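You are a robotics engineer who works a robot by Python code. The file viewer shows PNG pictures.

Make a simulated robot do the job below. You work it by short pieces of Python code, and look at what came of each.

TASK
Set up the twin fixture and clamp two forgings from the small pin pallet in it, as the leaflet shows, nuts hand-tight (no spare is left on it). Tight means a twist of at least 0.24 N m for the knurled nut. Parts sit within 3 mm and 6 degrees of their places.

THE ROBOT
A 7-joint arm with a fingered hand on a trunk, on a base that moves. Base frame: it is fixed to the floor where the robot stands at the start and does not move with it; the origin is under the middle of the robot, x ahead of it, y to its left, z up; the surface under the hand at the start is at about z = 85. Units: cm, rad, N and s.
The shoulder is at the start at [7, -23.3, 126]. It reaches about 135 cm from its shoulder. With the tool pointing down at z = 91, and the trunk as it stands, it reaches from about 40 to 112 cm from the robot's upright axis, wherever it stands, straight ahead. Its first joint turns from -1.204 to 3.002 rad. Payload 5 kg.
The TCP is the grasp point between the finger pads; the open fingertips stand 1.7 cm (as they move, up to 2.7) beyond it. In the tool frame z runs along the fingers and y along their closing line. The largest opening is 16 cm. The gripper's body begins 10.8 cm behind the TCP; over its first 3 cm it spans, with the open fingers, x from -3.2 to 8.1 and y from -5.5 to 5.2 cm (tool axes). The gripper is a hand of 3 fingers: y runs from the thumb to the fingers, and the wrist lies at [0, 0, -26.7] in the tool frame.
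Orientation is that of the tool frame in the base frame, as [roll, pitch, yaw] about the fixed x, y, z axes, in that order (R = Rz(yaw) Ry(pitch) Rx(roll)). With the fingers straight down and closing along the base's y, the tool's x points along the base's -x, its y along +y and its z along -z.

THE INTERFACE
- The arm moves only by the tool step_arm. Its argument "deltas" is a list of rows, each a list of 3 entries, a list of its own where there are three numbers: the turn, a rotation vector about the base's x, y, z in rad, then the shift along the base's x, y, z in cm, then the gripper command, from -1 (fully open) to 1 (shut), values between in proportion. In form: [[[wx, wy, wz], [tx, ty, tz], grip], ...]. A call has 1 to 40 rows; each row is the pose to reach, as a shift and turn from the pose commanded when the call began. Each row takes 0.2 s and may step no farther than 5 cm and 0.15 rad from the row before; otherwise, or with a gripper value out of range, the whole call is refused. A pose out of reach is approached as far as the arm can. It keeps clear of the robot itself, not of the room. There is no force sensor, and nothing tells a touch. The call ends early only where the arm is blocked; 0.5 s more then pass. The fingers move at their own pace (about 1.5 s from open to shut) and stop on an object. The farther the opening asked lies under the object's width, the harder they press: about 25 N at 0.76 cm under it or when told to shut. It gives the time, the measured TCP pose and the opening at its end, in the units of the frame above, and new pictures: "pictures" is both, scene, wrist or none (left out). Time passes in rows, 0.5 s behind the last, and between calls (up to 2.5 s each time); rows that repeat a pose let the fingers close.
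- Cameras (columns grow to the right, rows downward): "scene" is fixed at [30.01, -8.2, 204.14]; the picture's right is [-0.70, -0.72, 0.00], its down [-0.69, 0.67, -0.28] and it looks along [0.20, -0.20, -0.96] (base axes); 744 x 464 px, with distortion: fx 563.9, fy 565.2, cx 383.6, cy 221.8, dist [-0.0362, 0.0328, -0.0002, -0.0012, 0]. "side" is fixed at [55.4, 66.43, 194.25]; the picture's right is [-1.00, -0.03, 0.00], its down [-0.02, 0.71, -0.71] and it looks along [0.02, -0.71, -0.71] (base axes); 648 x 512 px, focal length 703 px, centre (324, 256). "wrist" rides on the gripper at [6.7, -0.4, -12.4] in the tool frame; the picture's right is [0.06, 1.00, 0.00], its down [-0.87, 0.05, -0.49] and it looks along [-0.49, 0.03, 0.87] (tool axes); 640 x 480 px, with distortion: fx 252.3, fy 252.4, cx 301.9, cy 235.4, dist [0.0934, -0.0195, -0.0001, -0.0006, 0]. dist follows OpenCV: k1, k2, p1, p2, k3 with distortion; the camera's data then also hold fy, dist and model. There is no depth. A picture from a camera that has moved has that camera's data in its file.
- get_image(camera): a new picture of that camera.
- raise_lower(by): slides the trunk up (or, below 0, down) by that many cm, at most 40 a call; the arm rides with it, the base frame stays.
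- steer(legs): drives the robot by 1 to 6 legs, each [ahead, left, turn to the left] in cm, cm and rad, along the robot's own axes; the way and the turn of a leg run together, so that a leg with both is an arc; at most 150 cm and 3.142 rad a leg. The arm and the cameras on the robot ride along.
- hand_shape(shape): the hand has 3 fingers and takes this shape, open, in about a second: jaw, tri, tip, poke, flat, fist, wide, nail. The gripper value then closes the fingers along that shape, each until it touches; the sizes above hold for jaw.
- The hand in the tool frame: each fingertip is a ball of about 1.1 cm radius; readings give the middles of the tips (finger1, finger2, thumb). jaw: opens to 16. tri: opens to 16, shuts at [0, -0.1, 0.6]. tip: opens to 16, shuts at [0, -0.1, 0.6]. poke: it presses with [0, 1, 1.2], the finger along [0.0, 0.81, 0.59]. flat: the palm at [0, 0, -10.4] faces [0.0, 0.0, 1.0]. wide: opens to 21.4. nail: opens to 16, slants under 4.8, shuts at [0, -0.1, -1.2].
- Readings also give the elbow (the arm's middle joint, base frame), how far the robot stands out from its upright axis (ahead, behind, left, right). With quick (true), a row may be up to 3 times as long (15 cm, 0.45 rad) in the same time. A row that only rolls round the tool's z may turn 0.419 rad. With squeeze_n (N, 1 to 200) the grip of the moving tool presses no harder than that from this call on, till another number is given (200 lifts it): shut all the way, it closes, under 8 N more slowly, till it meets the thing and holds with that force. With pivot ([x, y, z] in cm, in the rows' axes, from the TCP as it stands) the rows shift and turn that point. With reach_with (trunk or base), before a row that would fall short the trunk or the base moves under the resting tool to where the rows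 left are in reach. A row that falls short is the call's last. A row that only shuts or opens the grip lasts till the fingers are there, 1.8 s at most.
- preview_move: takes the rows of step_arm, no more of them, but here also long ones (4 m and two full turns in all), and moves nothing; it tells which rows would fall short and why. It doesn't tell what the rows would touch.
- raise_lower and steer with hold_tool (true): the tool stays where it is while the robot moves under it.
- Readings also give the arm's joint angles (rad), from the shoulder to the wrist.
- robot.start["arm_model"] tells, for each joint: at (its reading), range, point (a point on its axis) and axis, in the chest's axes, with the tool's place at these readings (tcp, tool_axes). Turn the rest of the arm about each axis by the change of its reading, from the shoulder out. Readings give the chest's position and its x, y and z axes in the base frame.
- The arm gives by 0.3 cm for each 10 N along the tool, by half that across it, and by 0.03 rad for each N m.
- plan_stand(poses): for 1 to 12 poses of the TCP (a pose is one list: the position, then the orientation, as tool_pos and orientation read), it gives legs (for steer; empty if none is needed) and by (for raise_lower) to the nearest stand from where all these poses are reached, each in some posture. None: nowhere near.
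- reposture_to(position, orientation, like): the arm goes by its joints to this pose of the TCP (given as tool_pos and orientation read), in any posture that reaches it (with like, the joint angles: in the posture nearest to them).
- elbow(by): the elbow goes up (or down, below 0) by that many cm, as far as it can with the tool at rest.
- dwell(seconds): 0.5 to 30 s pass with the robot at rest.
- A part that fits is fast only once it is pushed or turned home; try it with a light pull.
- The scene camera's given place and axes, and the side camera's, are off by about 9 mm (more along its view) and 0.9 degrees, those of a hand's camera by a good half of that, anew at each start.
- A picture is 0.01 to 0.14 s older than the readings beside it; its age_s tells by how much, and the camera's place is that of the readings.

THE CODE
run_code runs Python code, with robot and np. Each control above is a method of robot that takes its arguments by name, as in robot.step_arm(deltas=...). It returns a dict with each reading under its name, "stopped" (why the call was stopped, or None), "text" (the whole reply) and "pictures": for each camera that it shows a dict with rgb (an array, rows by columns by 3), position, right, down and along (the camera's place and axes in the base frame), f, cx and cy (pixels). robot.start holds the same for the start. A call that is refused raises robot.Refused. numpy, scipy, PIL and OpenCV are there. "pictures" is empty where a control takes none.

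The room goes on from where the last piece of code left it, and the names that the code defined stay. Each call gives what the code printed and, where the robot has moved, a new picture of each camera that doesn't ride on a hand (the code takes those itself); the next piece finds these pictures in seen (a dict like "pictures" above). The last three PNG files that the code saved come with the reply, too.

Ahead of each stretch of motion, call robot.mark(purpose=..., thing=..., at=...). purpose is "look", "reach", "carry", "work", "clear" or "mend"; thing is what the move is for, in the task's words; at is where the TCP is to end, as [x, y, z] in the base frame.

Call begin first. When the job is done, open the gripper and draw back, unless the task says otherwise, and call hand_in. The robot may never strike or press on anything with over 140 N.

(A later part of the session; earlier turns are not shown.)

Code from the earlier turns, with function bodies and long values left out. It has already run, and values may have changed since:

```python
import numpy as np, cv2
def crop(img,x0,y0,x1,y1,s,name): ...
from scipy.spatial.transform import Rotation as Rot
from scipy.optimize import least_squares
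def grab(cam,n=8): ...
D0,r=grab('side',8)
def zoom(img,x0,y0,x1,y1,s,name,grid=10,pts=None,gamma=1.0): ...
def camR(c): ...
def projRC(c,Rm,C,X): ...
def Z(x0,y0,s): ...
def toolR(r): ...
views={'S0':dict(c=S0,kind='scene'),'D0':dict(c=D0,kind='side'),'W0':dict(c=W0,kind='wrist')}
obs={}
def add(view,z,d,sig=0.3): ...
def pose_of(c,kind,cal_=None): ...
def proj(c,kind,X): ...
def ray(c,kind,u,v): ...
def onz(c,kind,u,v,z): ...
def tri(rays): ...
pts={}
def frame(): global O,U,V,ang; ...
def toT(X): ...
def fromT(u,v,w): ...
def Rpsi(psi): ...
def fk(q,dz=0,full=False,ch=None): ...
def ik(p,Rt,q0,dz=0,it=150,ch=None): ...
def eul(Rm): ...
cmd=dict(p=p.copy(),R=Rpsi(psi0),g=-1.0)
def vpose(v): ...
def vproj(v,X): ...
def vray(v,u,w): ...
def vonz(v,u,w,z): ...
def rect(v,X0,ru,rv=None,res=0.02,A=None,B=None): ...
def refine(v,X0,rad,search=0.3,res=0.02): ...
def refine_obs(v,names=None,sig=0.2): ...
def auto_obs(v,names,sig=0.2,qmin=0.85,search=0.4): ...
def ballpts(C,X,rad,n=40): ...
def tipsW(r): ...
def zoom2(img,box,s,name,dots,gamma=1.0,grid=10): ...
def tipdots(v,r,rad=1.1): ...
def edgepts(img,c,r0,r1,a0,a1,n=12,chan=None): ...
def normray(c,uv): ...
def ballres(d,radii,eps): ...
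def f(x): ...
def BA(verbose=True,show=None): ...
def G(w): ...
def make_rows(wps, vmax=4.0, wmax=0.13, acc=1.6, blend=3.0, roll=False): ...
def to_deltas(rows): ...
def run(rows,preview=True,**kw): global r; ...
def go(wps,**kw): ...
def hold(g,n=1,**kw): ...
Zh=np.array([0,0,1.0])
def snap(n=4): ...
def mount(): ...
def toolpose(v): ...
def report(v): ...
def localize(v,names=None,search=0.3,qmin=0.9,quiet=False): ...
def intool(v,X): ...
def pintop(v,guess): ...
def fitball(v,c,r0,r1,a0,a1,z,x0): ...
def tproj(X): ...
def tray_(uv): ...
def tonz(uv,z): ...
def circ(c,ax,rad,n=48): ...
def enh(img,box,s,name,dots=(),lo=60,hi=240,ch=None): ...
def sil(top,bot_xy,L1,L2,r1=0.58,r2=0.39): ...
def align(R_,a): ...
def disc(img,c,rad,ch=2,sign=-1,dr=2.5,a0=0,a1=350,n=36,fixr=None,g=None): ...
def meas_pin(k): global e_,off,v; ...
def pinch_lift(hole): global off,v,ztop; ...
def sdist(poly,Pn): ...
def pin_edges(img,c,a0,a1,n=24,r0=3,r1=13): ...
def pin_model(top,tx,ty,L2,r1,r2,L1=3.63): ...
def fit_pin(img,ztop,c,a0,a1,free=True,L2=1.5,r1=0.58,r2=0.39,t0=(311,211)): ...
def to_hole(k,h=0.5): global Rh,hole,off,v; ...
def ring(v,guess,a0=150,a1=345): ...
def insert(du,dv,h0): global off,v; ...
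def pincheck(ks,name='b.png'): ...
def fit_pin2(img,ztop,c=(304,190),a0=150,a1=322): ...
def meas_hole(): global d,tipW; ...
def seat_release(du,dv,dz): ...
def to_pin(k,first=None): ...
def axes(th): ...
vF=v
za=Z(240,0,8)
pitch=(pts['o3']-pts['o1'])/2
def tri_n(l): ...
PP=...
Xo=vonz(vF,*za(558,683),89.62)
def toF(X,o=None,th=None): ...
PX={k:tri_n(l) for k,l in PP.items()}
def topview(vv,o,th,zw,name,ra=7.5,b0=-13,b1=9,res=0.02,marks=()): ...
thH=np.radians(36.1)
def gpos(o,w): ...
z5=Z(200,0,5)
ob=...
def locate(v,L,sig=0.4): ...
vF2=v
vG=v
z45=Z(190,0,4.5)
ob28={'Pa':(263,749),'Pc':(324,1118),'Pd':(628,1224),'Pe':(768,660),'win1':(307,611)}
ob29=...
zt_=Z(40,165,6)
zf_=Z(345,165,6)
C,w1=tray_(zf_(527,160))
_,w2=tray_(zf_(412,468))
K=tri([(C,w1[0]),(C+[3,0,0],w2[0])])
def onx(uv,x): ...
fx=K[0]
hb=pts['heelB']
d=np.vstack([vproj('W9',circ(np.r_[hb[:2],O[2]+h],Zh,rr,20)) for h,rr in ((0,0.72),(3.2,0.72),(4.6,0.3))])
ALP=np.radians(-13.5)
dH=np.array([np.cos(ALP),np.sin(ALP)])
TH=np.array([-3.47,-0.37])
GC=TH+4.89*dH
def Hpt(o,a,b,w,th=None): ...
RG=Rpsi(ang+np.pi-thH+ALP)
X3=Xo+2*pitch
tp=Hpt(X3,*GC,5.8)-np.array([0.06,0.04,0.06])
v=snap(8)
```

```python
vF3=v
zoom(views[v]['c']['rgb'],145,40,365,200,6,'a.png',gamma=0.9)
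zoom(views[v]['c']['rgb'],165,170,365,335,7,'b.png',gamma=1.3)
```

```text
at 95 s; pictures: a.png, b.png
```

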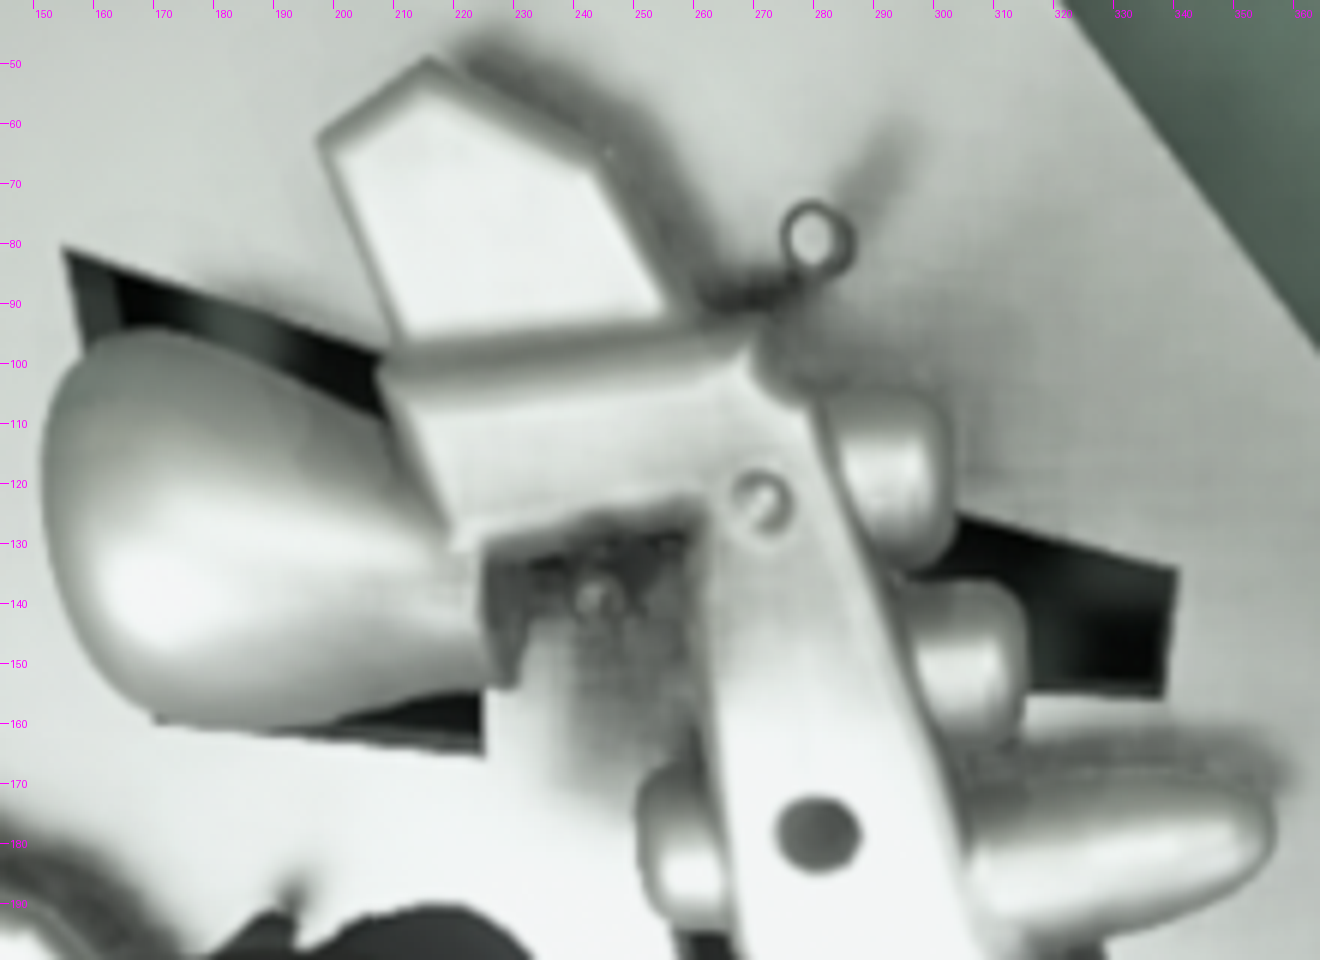

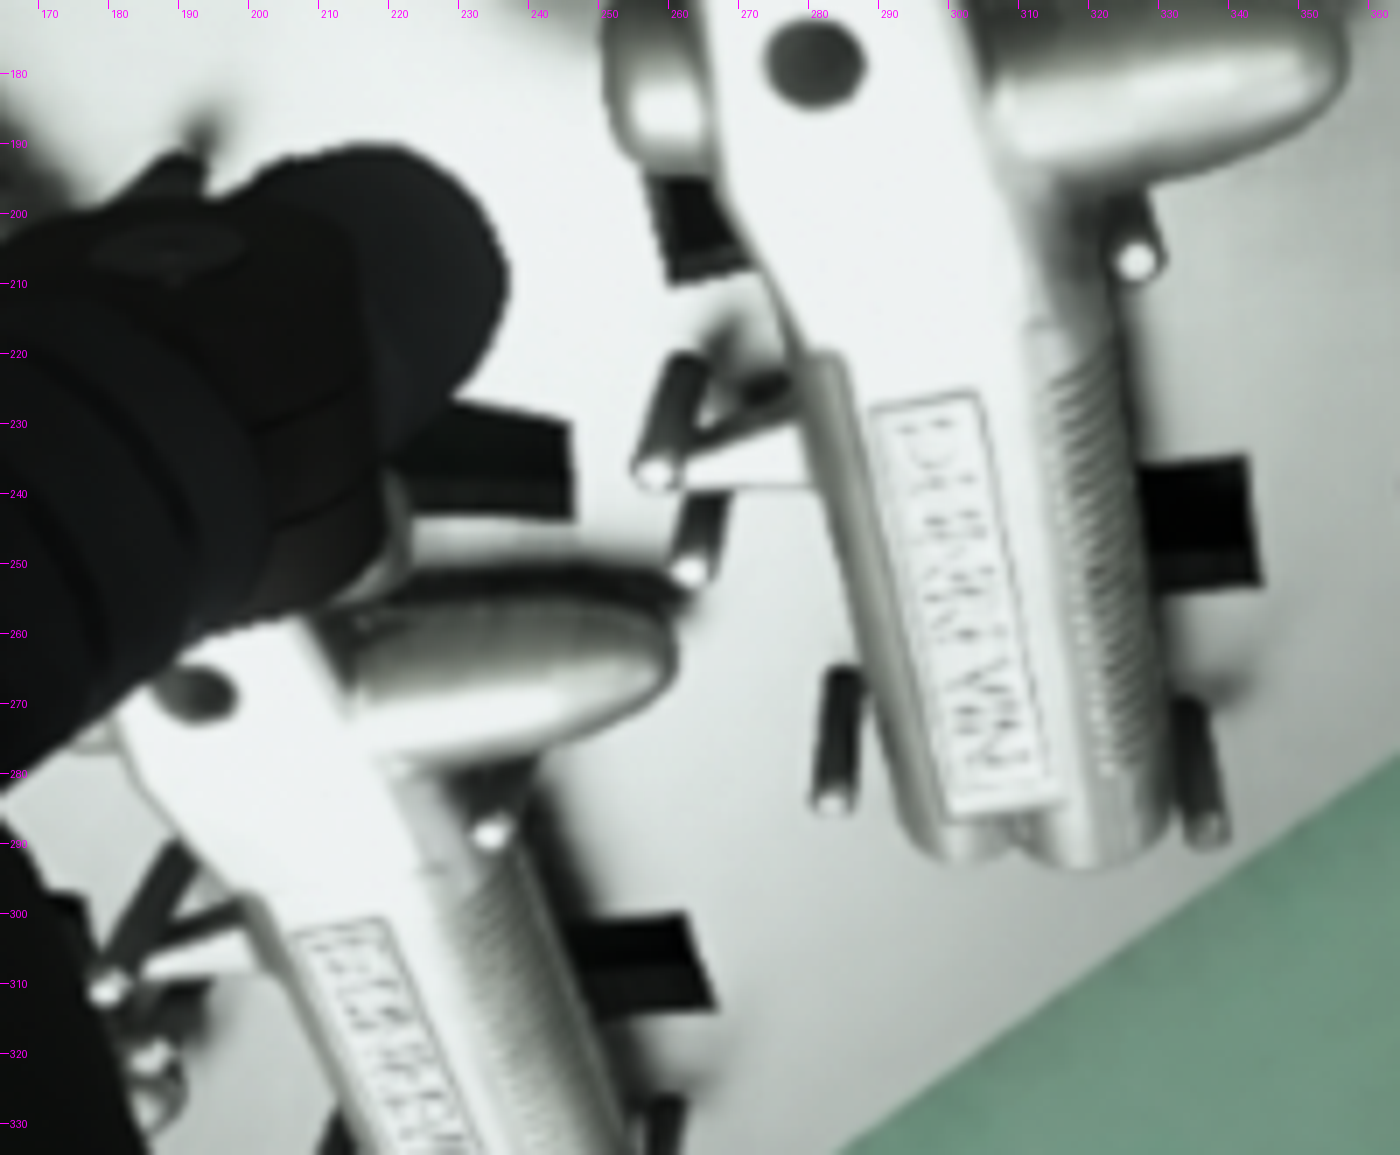

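```python
z6=Z(145,40,6); z7=Z(165,170,7)
PO=[]
def padd(vv,i,z,d,sig=0.35):
    for k,uv in d.items(): PO.append((vv,i,k,np.array(z(*uv)),sig))
for k,l in PP.items():
    if k!='spur':
        for i,uv in l: PO.append((vF,i,k,np.array(uv),0.35))
padd(vF,0,za,dict(oval=(558,683),w4=(143,499),w5=(1035,533),w6=(966,703),w7=(301,806),dimple=(638,186)))
padd(vF2,0,z5,ob); padd(vF2,0,z5,dict(w4=(206,247),w5=(956,292),w6=(892,434),w7=(341,510)))
padd(vG,0,z45,ob28); padd('W29',0,z45,ob29)
padd(vF3,2,z6,dict(oval=(818,834),w4=(485,757),w5=(1180,568),w6=(1163,699),dimple=(761,502)))
padd(vF3,2,z7,dict(Pa=(653,474),Pb=(689,573),Pc=(832,804),Pd=(1208,833),Pe=(1136,260),win1=(669,290),win2=(1249,455),win3=(1264,587),labTL=(871,409),labTR=(974,393)))
padd(vF3,1,z7,dict(Pa=(105,992),Pe=(490,836),w5=(571,421),w6=(576,523),win2=(686,912),win3=(719,1011),labTL=(291,934),labTR=(383,919),oval=(197,694)))
for i,k in ((0,'o1'),(1,'o2'),(2,'o3')):
    for (vv,kk),o in obs.items():
        if kk==k and vv!=vF: PO.append((vv,i,'oval',np.array(o[:2]),0.3))
PX['dimple']=vonz(vF,*za(638,186),O[2]+2.6)
keys=sorted({p[2] for p in PO}); pv=[vF,vF2,vG,'W29',vF3]; e0={vv:np.zeros(6) for vv in pv}
fk_=['oval','dimple','labTL','labTR','labBL','labBR']; wk=[k for k in keys if k[0]=='w']
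def f(x):
    for j,vv in enumerate(pv): views[vv]['e']=x[6*j:6*j+6]
    pt=np.r_[x[30:32],0]; dF=x[32:41].reshape(3,3); X=x[41:].reshape(-1,3); out=[]
    for vv,i,k,uv,sg in PO:
        X_=X[keys.index(k)]+i*pt
        if k in fk_: X_=X_+np.r_[dF[i,:2],0]+np.cross([0,0,dF[i,2]],X[keys.index(k)]-X[keys.index('oval')])
        out.append((vproj(vv,X_)[0]-uv)/sg)
    out.append((vproj(vF,pts['F2'])[0]-obs[(vF,'F2')][:2])/0.25)
    zw=X[[keys.index(k) for k in wk],2]
    return np.concatenate(out+[(x[:30].reshape(-1,6)/([0.002]*3+[0.09]*3)).ravel(),(dF/[0.04,0.04,0.005]).ravel(),dF[0]/0.001,(zw-zw.mean())/0.01])
s=least_squares(f,np.r_[np.zeros(30),pitch[:2],np.zeros(9),np.concatenate([PX[k] for k in keys])],loss='soft_l1',f_scale=2,x_scale='jac'); f(s.x)
print('rms',np.sqrt((s.fun**2).mean()),s.x[30:41].round(3)); pitch=np.r_[s.x[30:32],0]; dF=s.x[32:41].reshape(3,3)
for j,k in enumerate(keys): PX[k]=s.x[41+3*j:44+3*j]
Xo=PX['oval'].copy()
for k in keys: print(k,toF(PX[k],th=thH).round(2),end=' ')
print(); [report(vv) for vv in pv]
X3=Xo+2*pitch+np.r_[dF[2,:2],0]; th3=thH-dF[2,2]
p_,R_=toolpose(vF3); print('tcp',toF(p_,X3,th3))
FIX=[(-1.27,7.15,0.3,(0,200,0)),(0.04,5.48,0.3,(0,200,0)),(3.14,-6.62,0.6,(255,200,0)),(-1.5,-8.62,0.3,(0,200,0)),(-1.47,1.21,0.3,(0,200,0)),(1.43,-11.63,0.6,(255,200,0)),(-2.72,-2.85,0.35,(0,200,0)),(-5.45,-2.85,0.75,(0,200,0))]
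tipm=[(*toF(p_+R_@np.array(t),X3,th3)[:2],rr,(255,0,0)) for t,rr in [((1.5,4.69,0),1),((-1.5,2.6,0),1),((0,-4.89,0),1.17)]]
topview(vF3,X3,th3,1.58,'a.png',ra=8,b0=-12.5,b1=8.5,res=0.015,marks=FIX+tipm);
```

```text
rms 0.5513938544393963 [-6.705 -8.276  0.     0.    -0.    -0.01  -0.02   0.001  0.005  0.005  0.002]
Pa [-2.61 -4.06  2.76] Pb [-2.55 -5.34  2.77] Pc [-1.66 -8.9   2.78] Pd [  2.78 -10.18   2.7 ] Pe [ 2.82 -2.41  2.76] dimple [0.18 3.4  2.5 ] labBL [-0.24 -9.22  2.59] labBR [ 0.99 -9.22  2.49] labTL [-0.21 -3.8   2.51] labTR [ 0.95 -3.79  2.47] oval [0.   0.   2.47] w4 [-4.15  0.96  0.3 ] w5 [4.51 1.71 0.3 ] w6 [4.2  0.29 0.3 ] w7 [-2.47 -1.38  0.3 ] win1 [-2.51 -2.95  0.3 ] win2 [ 3.97 -6.34  0.3 ] win3 [ 3.98 -8.33  0.3 ] 
W26 tool [ 54.97 -68.46  98.22] minus cmd [0.   0.01 0.09] [0.0044 0.0009 0.0022] minus reading [-0.04  0.05  0.03]
W27 tool [ 54.71 -68.4   92.28] minus cmd [0.1  0.04 0.04] [0.0001 0.0002 0.0008] minus reading [ 0.03  0.16 -0.02]
W28 tool [ 54.62 -68.41  89.32] minus cmd [ 0.07  0.04 -0.04] [-0.0012 -0.0018 -0.0003] minus reading [0.08 0.01 0.16]
W29 tool [ 54.59 -68.36  95.01] minus cmd [0.04 0.08 0.15] [-0.0005 -0.0008 -0.001 ] minus reading [-0.01  0.03  0.01]
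W30 tool [ 41.98 -90.16  92.87] minus cmd [-0.01 -0.02  0.01] [ 0.0012 -0.0017  0.0023] minus reading [ 0.02  0.02 -0.02]
tcp [ 1.31095088 -1.62484388  5.74928414]
at 95 s; pictures: a.png
```

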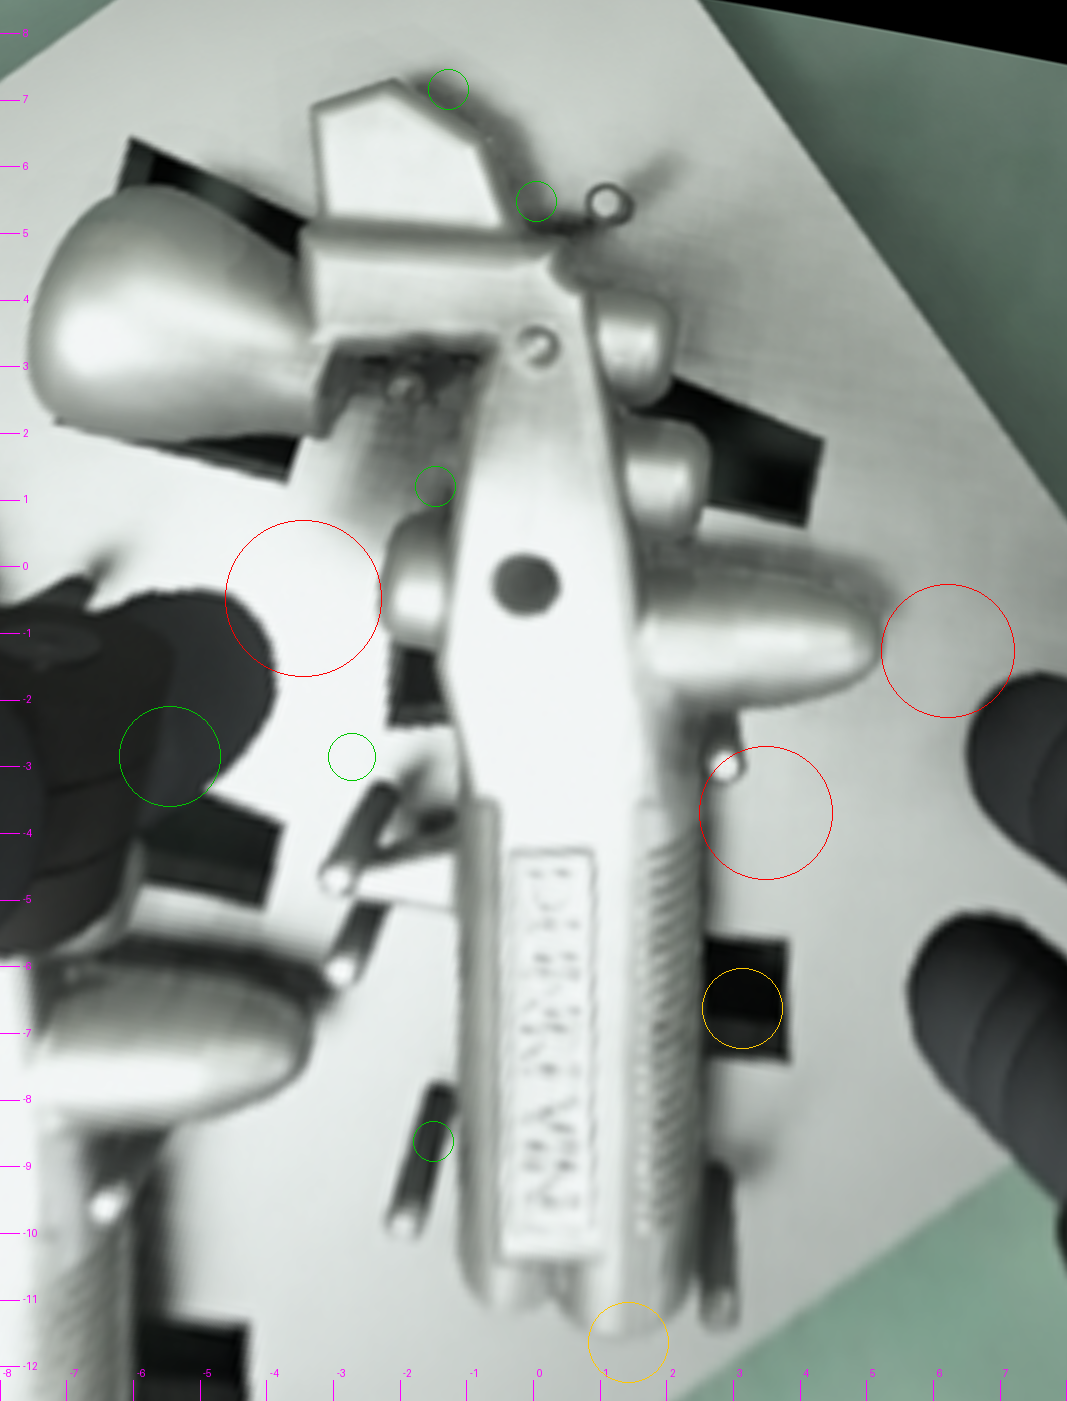

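```python
tp=Hpt(X3,1.29,-1.55,2.02,th3)-np.array([0.02,0.0,-0.01])
rows=make_rows([(tp,RG,G(8.3))],vmax=1.5,acc=0.6)+[(tp,RG,G(7.7)),(tp,RG,1.0),(tp,RG,1.0)]
run(rows,squeeze_n=200)
v=snap(8); report(v); vG3=v
zoom(views[v]['c']['rgb'],110,0,490,340,3.5,'a.png',gamma=0.8)
```

```text
t 96.9 stopped None pos [42.2, -90.39, 89.27] err [ 0.2  -0.17  0.12] [-0.002  0.004  0.001] w 6.06 tips [[1.42, 4.66, 0.65], [-1.55, 2.74, 0.47], [0.04, -4.3, 0.41]] q [1.51, 1.408, -2.087, 1.154, -1.03, 0.204, -1.798]
W31 tool [ 42.26 -90.22  89.13] minus cmd [ 0.26  0.   -0.02] [-0.001   0.0018 -0.0003] minus reading [ 0.06  0.17 -0.14]
at 97 s; pictures: scene, side, a.png
```

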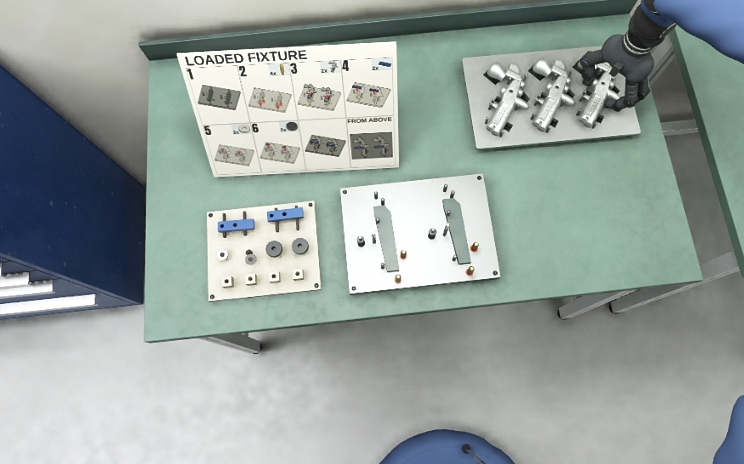

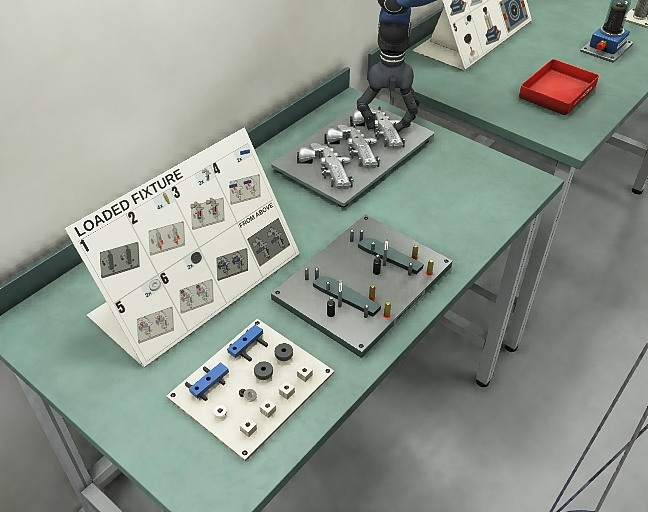

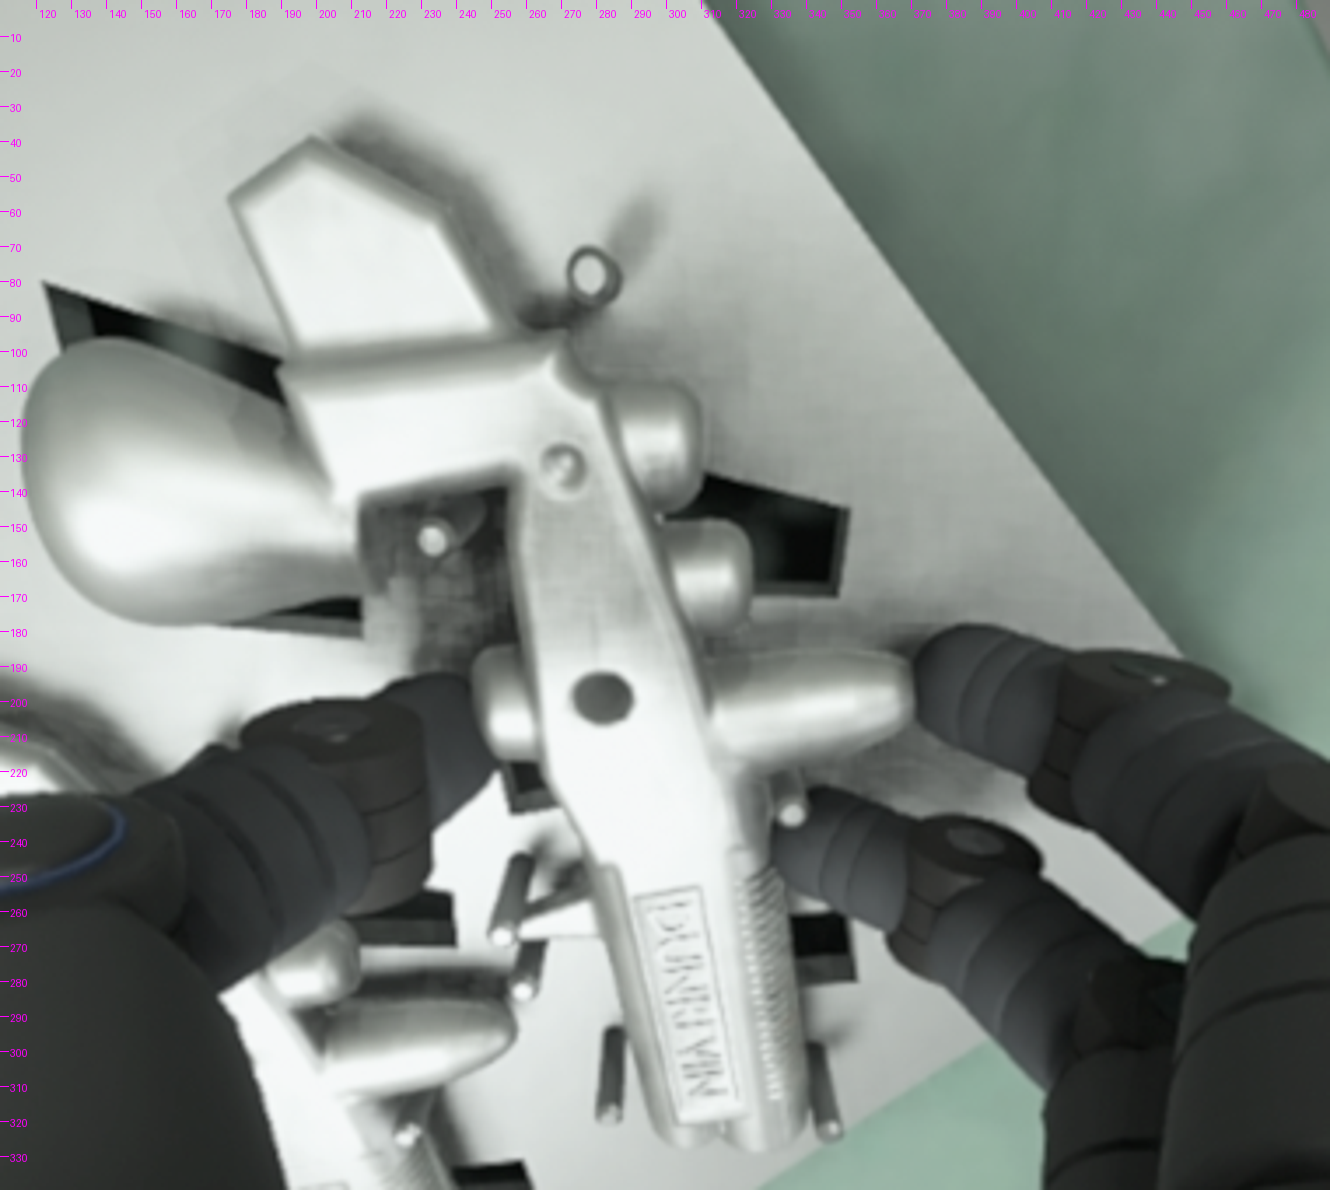

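```python
z35=Z(110,0,3.5)
st={'Pa':(502,936),'Pb':(523,991),'Pc':(609,1115),'Pd':(831,1130),'Pe':(791,814),'w5':(851,509),'w6':(838,598),'win1':(510,815),'win3':(858,980)}
off=locate(v,[(PX[k]+2*pitch,np.array(z35(*st[k]))) for k in st]); print('in tool',RG.T@off)
for k,uv in {'oval':(603,698),'dimple':(563,467),'labTL':(635,897),'labTR':(698,887)}.items(): print(k,(toF(vonz(v,*z35(*uv),PX[k][2]),X3,th3)-toF(PX[k],Xo,thH)).round(2))
robot.mark(purpose='carry',thing='forging',at=[float(a) for a in fromT(-5.7,0.1,2.8)])
yG=RG[:,1]; p_=cmd['p']-0.3*yG
rows=[(p_,RG,1.0)]+[(p_+[0,0,h],RG,1.0) for h in (0.2,0.5,0.9,1.4,2.0,2.7,3.4,4.0,4.4)]
run(rows)
v=snap(8); report(v)
zoom(views[v]['c']['rgb'],110,0,490,340,3.5,'a.png',gamma=0.8)
Dn,_=grab('side',8); views['Dx']=dict(c=Dn,kind='side'); zoom(Dn['rgb'],330,60,440,160,10,'b.png')
```

```text
res [ 0.1 -0.1  0.  -0.2 -0.2  0.7 -0.5  0.5  0.1 -0.6 -0.1 -0.  -0.  -0.2  0.7  0.3  0.   0. ] [ 0.004 -0.001 -0.001 -0.042 -0.025  0.105]
W31 tool [ 42.2  -90.19  89.26] minus cmd [0.2  0.03 0.11] [ 0.0027  0.0034 -0.0004] minus reading [-0.    0.2  -0.01]
in tool [-0.02413788 -0.20049864 -0.1100887 ]
oval [0.11 0.01 0.  ]
dimple [0.11 0.01 0.  ]
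labTL [ 0.08 -0.01  0.  ]
labTR [ 0.07 -0.03  0.  ]
t 99.4 stopped None pos [42.31, -90.27, 93.58] err [ 0.01 -0.06  0.03] [-0.001  0.004  0.003] w 5.99 tips [[1.52, 4.81, 0.63], [-1.55, 2.74, 0.47], [0.0, -4.19, 0.53]] q [1.574, 1.442, -2.044, 1.18, -1.133, 0.166, -1.831]
W32 tool [ 42.47 -90.26  93.62] minus cmd [ 0.17 -0.05  0.07] [0.0044 0.0037 0.0008] minus reading [0.16 0.01 0.04]
at 99 s; pictures: scene, side, a.png, b.png
```

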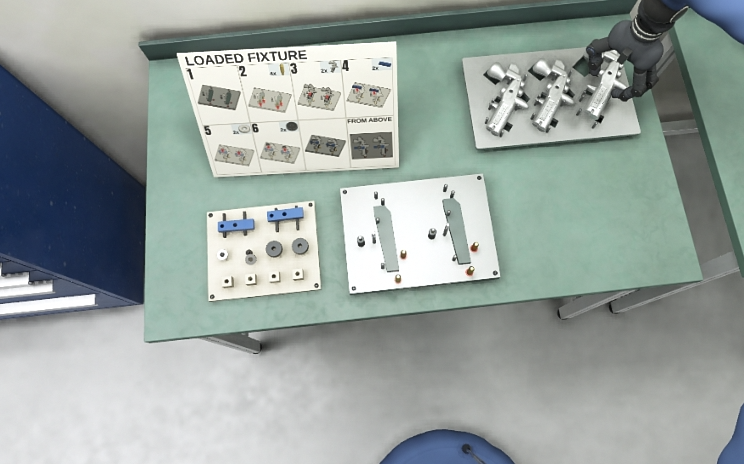

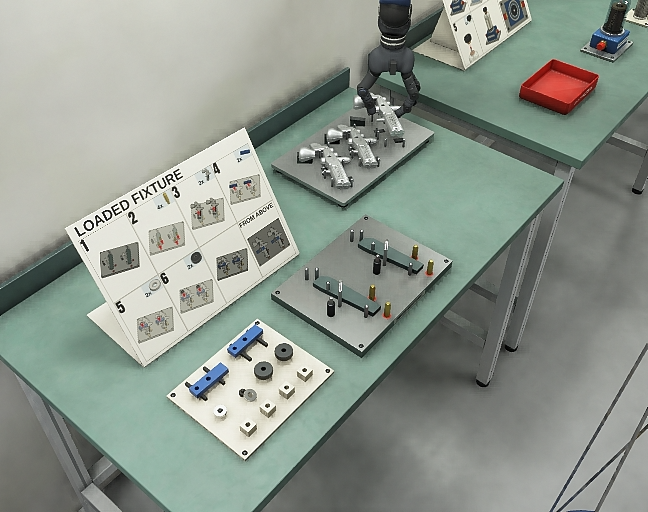

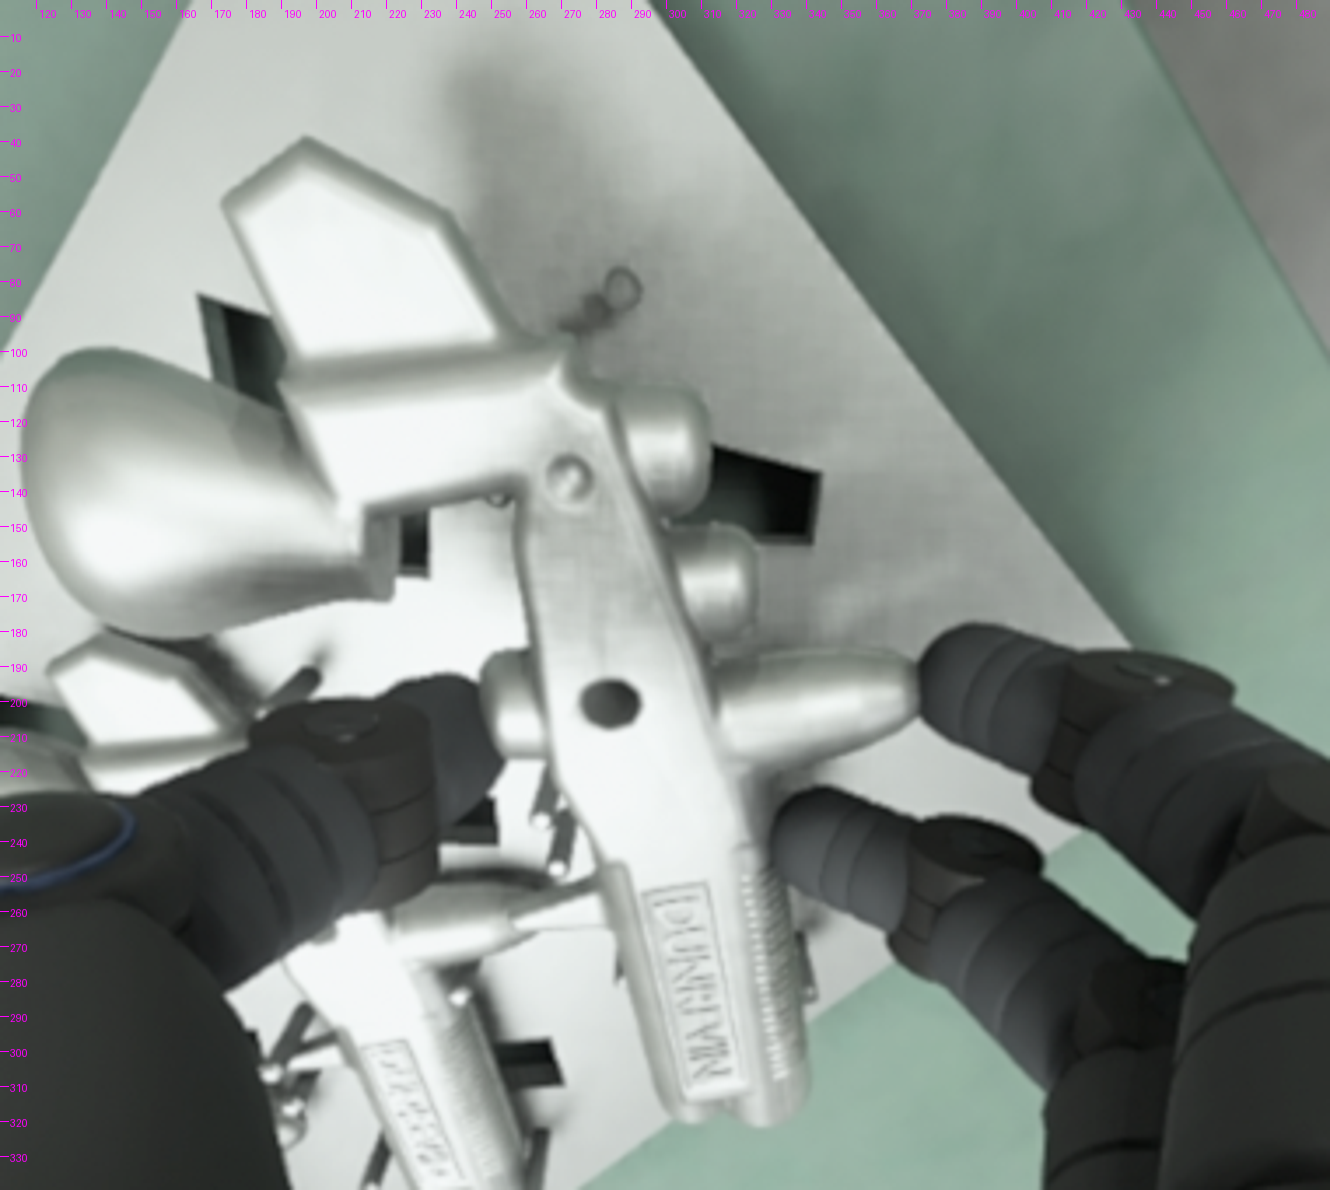

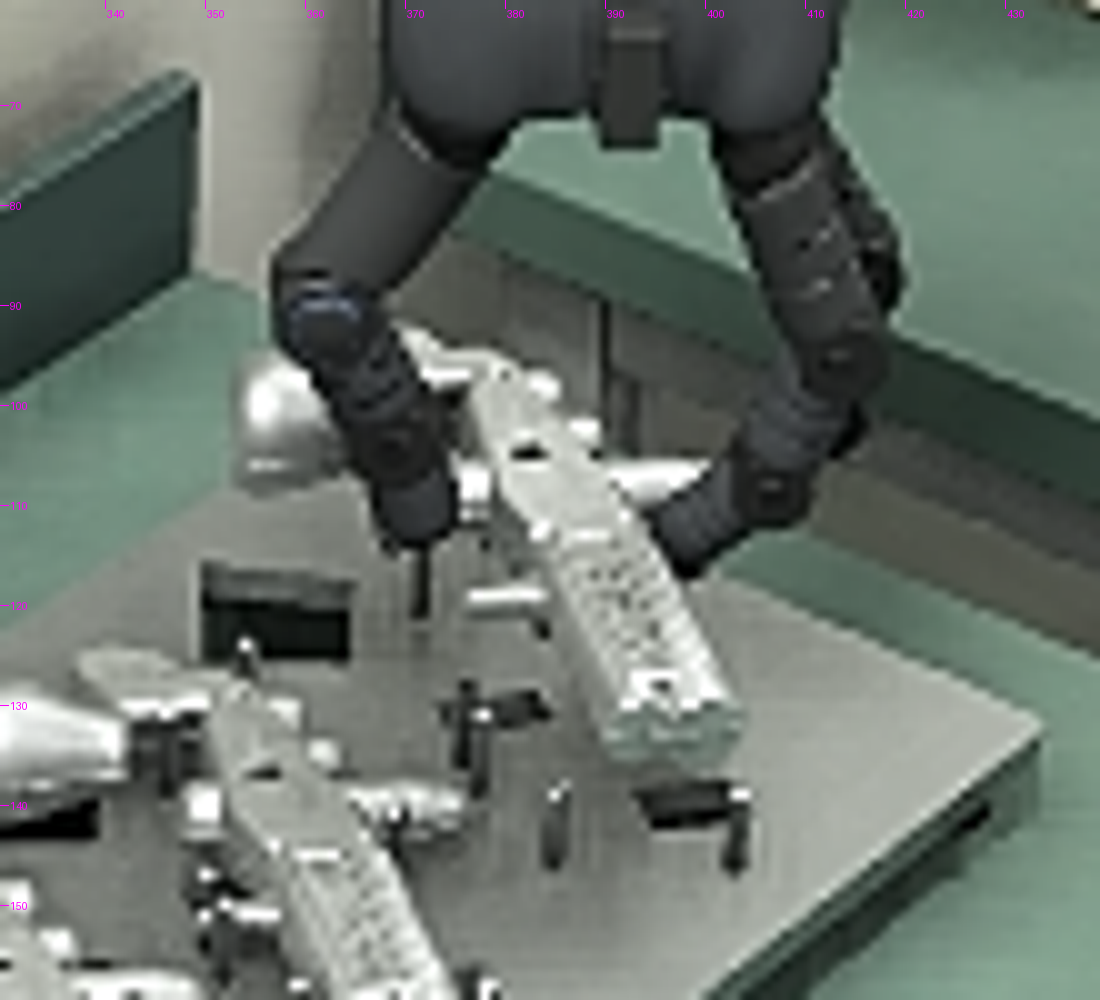

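```python
FE={'finT':((311,137),1.42),'finL':((227,198),1.42),'dimple':((563,467),2.5),'oval':((603,698),2.47),'labTL':((635,897),2.5),'labTR':((698,887),2.48),'labB':((708,1095),2.52),'step':((610,868),2.3)}
# forging frame: origin at the oval mark, on the parting plane; pose in W31 (shifted 0.11 to the right in its nest)
Xr=X3+0.11*axes(th3)[0]; Xr[2]=O[2]+1.40; thr=th3+0.005
Fr=np.c_[axes(thr)[0],axes(thr)[1],Zh]
FM={k:Fr.T@(vonz(vG3,*z35(*uv),O[2]+h)-Xr) for k,(uv,h) in FE.items()}
for k in FM: print(k,FM[k].round(2),end=' ')
print()
REF=views[vG3]['c']['rgb']
def track(img,k,guess,rad=9,search=7):
    u0,v0=z35(*FE[k][0]); S_=4
    def patch(im,u,v_,n):
        a=np.arange(-n*S_,n*S_+1,dtype=np.float32)/S_; X_,Y_=np.meshgrid(a+np.float32(u),a+np.float32(v_))
        g=cv2.remap(im.mean(2).astype(np.float32),X_,Y_,cv2.INTER_CUBIC); return cv2.GaussianBlur(g,(0,0),2)-cv2.GaussianBlur(g,(0,0),10)
    T=patch(REF,u0,v0,rad+4)[16:-16,16:-16]; I=patch(img,guess[0],guess[1],rad+search+4)[16:-16,16:-16]
    m=cv2.matchTemplate(I,T,cv2.TM_CCOEFF_NORMED); i,j=np.unravel_index(m.argmax(),m.shape)
    return np.array(guess)+(np.array([j,i])-search*S_)/S_,m.max()
def inhand(img,T0,name='a.png',skip=()):
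    Rf,tf=T0
    for it in range(2):
        L=[(k,*track(img,k,tproj(Rf@FM[k]+tf)[0],search=10 if it==0 else 3)) for k in FM if k not in skip]; L=[l for l in L if l[2]>0.55]
        def f(x):
            R2=Rot.from_rotvec(x[:3]).as_matrix()@Rf; t2=tf+x[3:]
            hz=(R2@np.array([5.25,-1.15,0])+t2); tz=(R2@np.array([-2.3,-0.5,0])+t2)
            return np.concatenate([(tproj(R2@FM[k]+t2)[0]-uv)/0.4 for k,uv,_ in L]+[[(hz[2]-tz[2]-0.0)/0.12]])
        s=least_squares(f,np.zeros(6),loss='soft_l1'); Rf=Rot.from_rotvec(s.x[:3]).as_matrix()@Rf; tf=tf+s.x[3:]
    print([(k,round(q,2)) for k,_,q in L],'res',(s.fun*0.4).round(1),'sd',np.sqrt(np.diag(np.linalg.inv(s.jac.T@s.jac))).round(3))
    print('t',tf.round(2),'rot vs start (forging axes, deg)',np.degrees(Rot.from_matrix(T31[0].T@Rf).as_rotvec()).round(2))
    zoom2(img,(110,20,400,340),3.5,name,np.vstack([tproj(Rf@FM[k]+tf) for k in FM]))
    return Rf,tf
p31,R31=toolpose(vG3); T31=(R31.T@Fr,R31.T@(Xr-p31)); print(T31[1])
TF=inhand(views[v]['c']['rgb'],T31)
```

```text
finT [-2.17  7.37  0.02] finL [-3.45  6.96  0.02] dimple [0.16 3.41 1.1 ] oval [-0.01  0.01  1.07] labTL [-0.22 -3.82  1.1 ] labTR [ 0.93 -3.81  1.08] labB [ 0.34 -8.9   1.12] step [-0.58 -3.26  0.9 ] 
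[ 1.25462892 -1.33445767  0.73211324]
[('finT', np.float32(0.81)), ('finL', np.float32(0.98)), ('dimple', np.float32(0.95)), ('oval', np.float32(0.97)), ('labTL', np.float32(0.93)), ('labTR', np.float32(0.87)), ('labB', np.float32(0.81)), ('step', np.float32(0.69))] res [-0.1  0.   0.1 -0.  -0.2  0.   0.3 -0.  -0.  -0.   0.2 -0.  -0.1 -0.1 -0.3  0.2  0.1] sd [0.011 0.006 0.002 0.01  0.013 0.023]
t [ 1.24 -1.22  0.76] rot vs start (forging axes, deg) [ 3.92 -0.37  0.3 ]
at 99 s; pictures: a.png
```

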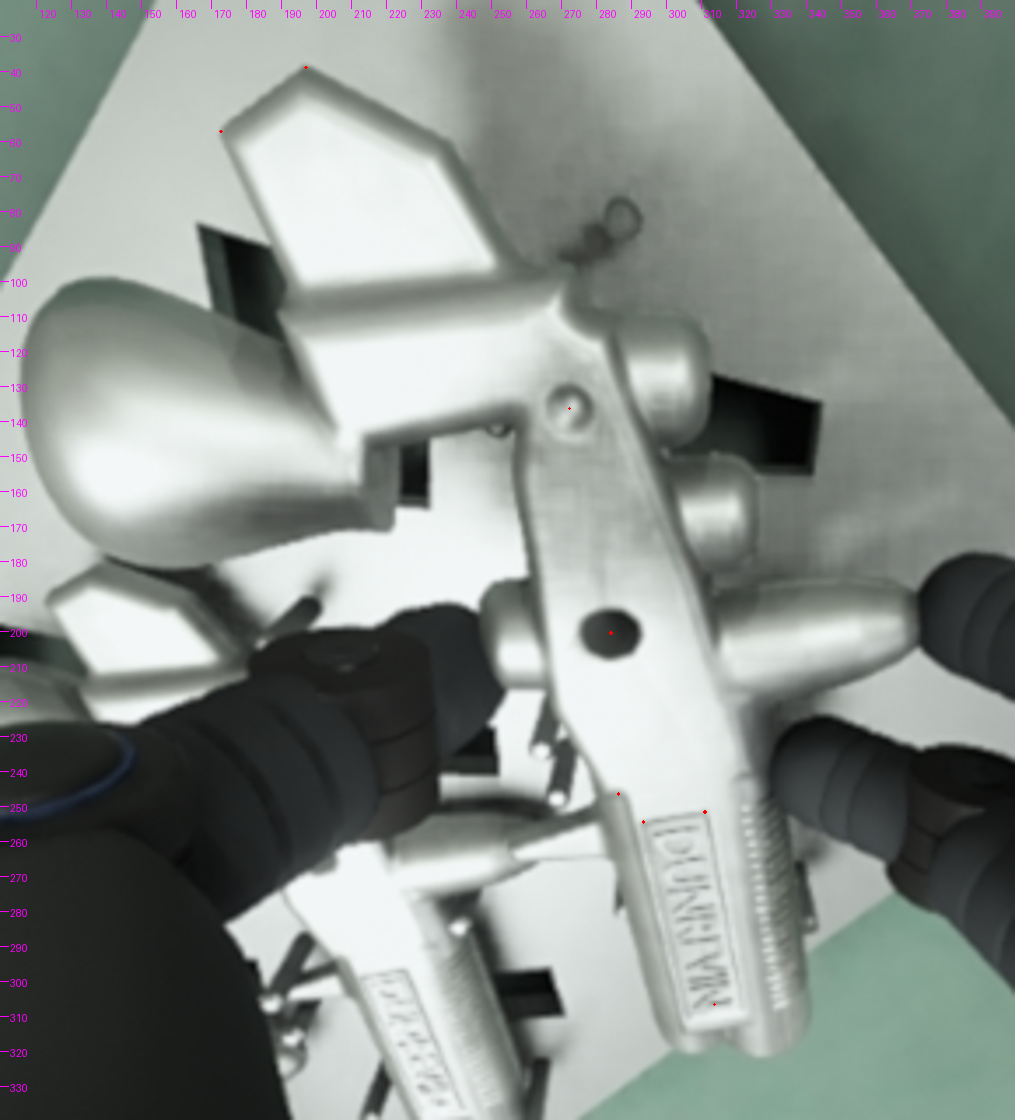

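```python
FU=np.c_[U,V,Zh]
def tool_for(TF,u,v_,w,phi=0):
    Rw=Rot.from_rotvec([0,0,phi]).as_matrix()@FU; Rt=Rw@TF[0].T; return fromT(u,v_,w)-Rt@TF[1],Rt
TA=(-7.0,1.62)
def carry_forging(T_,hov=5.4):
    ph,Rt=tool_for(TF,*T_,hov); ph=ph-np.array([0.04,-0.02,0.05]); zt=O[2]+11.2; p_=cmd['p']
    robot.mark(purpose='carry',thing='forging',at=[float(a) for a in ph-[0,0,hov-2.2]])
    go([(np.r_[p_[:2]+0.1*(ph-p_)[:2],zt],cmd['R'],1.0),(np.r_[ph[:2],zt],Rt,1.0),(ph,Rt,1.0)],vmax=3.6,acc=0.7,blend=2.0)
carry_forging(TA)
v=snap(8); off=localize(v,names=['F1','F2','F3','F4','T1','T2','T3','T4','s2a','s2b'])
TF=inhand(views[v]['c']['rgb'],TF)
zoom2(views[v]['c']['rgb'],(0,0,640,480),2,'b.png',np.vstack([vproj(v,pts[k]) for k in pts]),grid=50)
```

```text
t 105.0 stopped None pos [53.27, -31.7, 93.27] err [ 0.13  0.1  -0.07] [ 0.001  0.    -0.005] w 5.98 tips [[1.52, 4.81, 0.63], [-1.55, 2.74, 0.47], [0.0, -4.19, 0.53]] q [1.566, 0.991, -2.005, 1.906, -1.154, -0.077, -1.344]
W33 [('F1', np.float64(0.98)), ('F4', np.float64(0.91)), ('T2', np.float64(0.96))] res [ 0.07  0.14  0.18 -0.01 -0.15 -0.1 ] e [ 0.0008  0.0005  0.0014 -0.1272  0.0216  0.0451]
W33 tool [ 53.16 -31.76  93.44] minus cmd [0.03 0.04 0.1 ] [ 0.0027  0.0009 -0.0032] minus reading [-0.11 -0.06  0.17]
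[('finT', np.float32(0.79)), ('finL', np.float32(0.97)), ('dimple', np.float32(0.77)), ('oval', np.float32(0.87)), ('labTL', np.float32(0.76)), ('labTR', np.float32(0.6)), ('step', np.float32(0.78))] res [-0.1  0.   0.2 -0.2 -0.3  0.1  0.   0.1 -0.2 -0.   0.1 -0.5  0.3  0.5  0.2] sd [0.012 0.008 0.002 0.012 0.015 0.031]
t [ 1.22 -1.24  0.81] rot vs start (forging axes, deg) [ 4.51 -0.16  0.17]
at 105 s; pictures: scene, side, a.png, b.png
```

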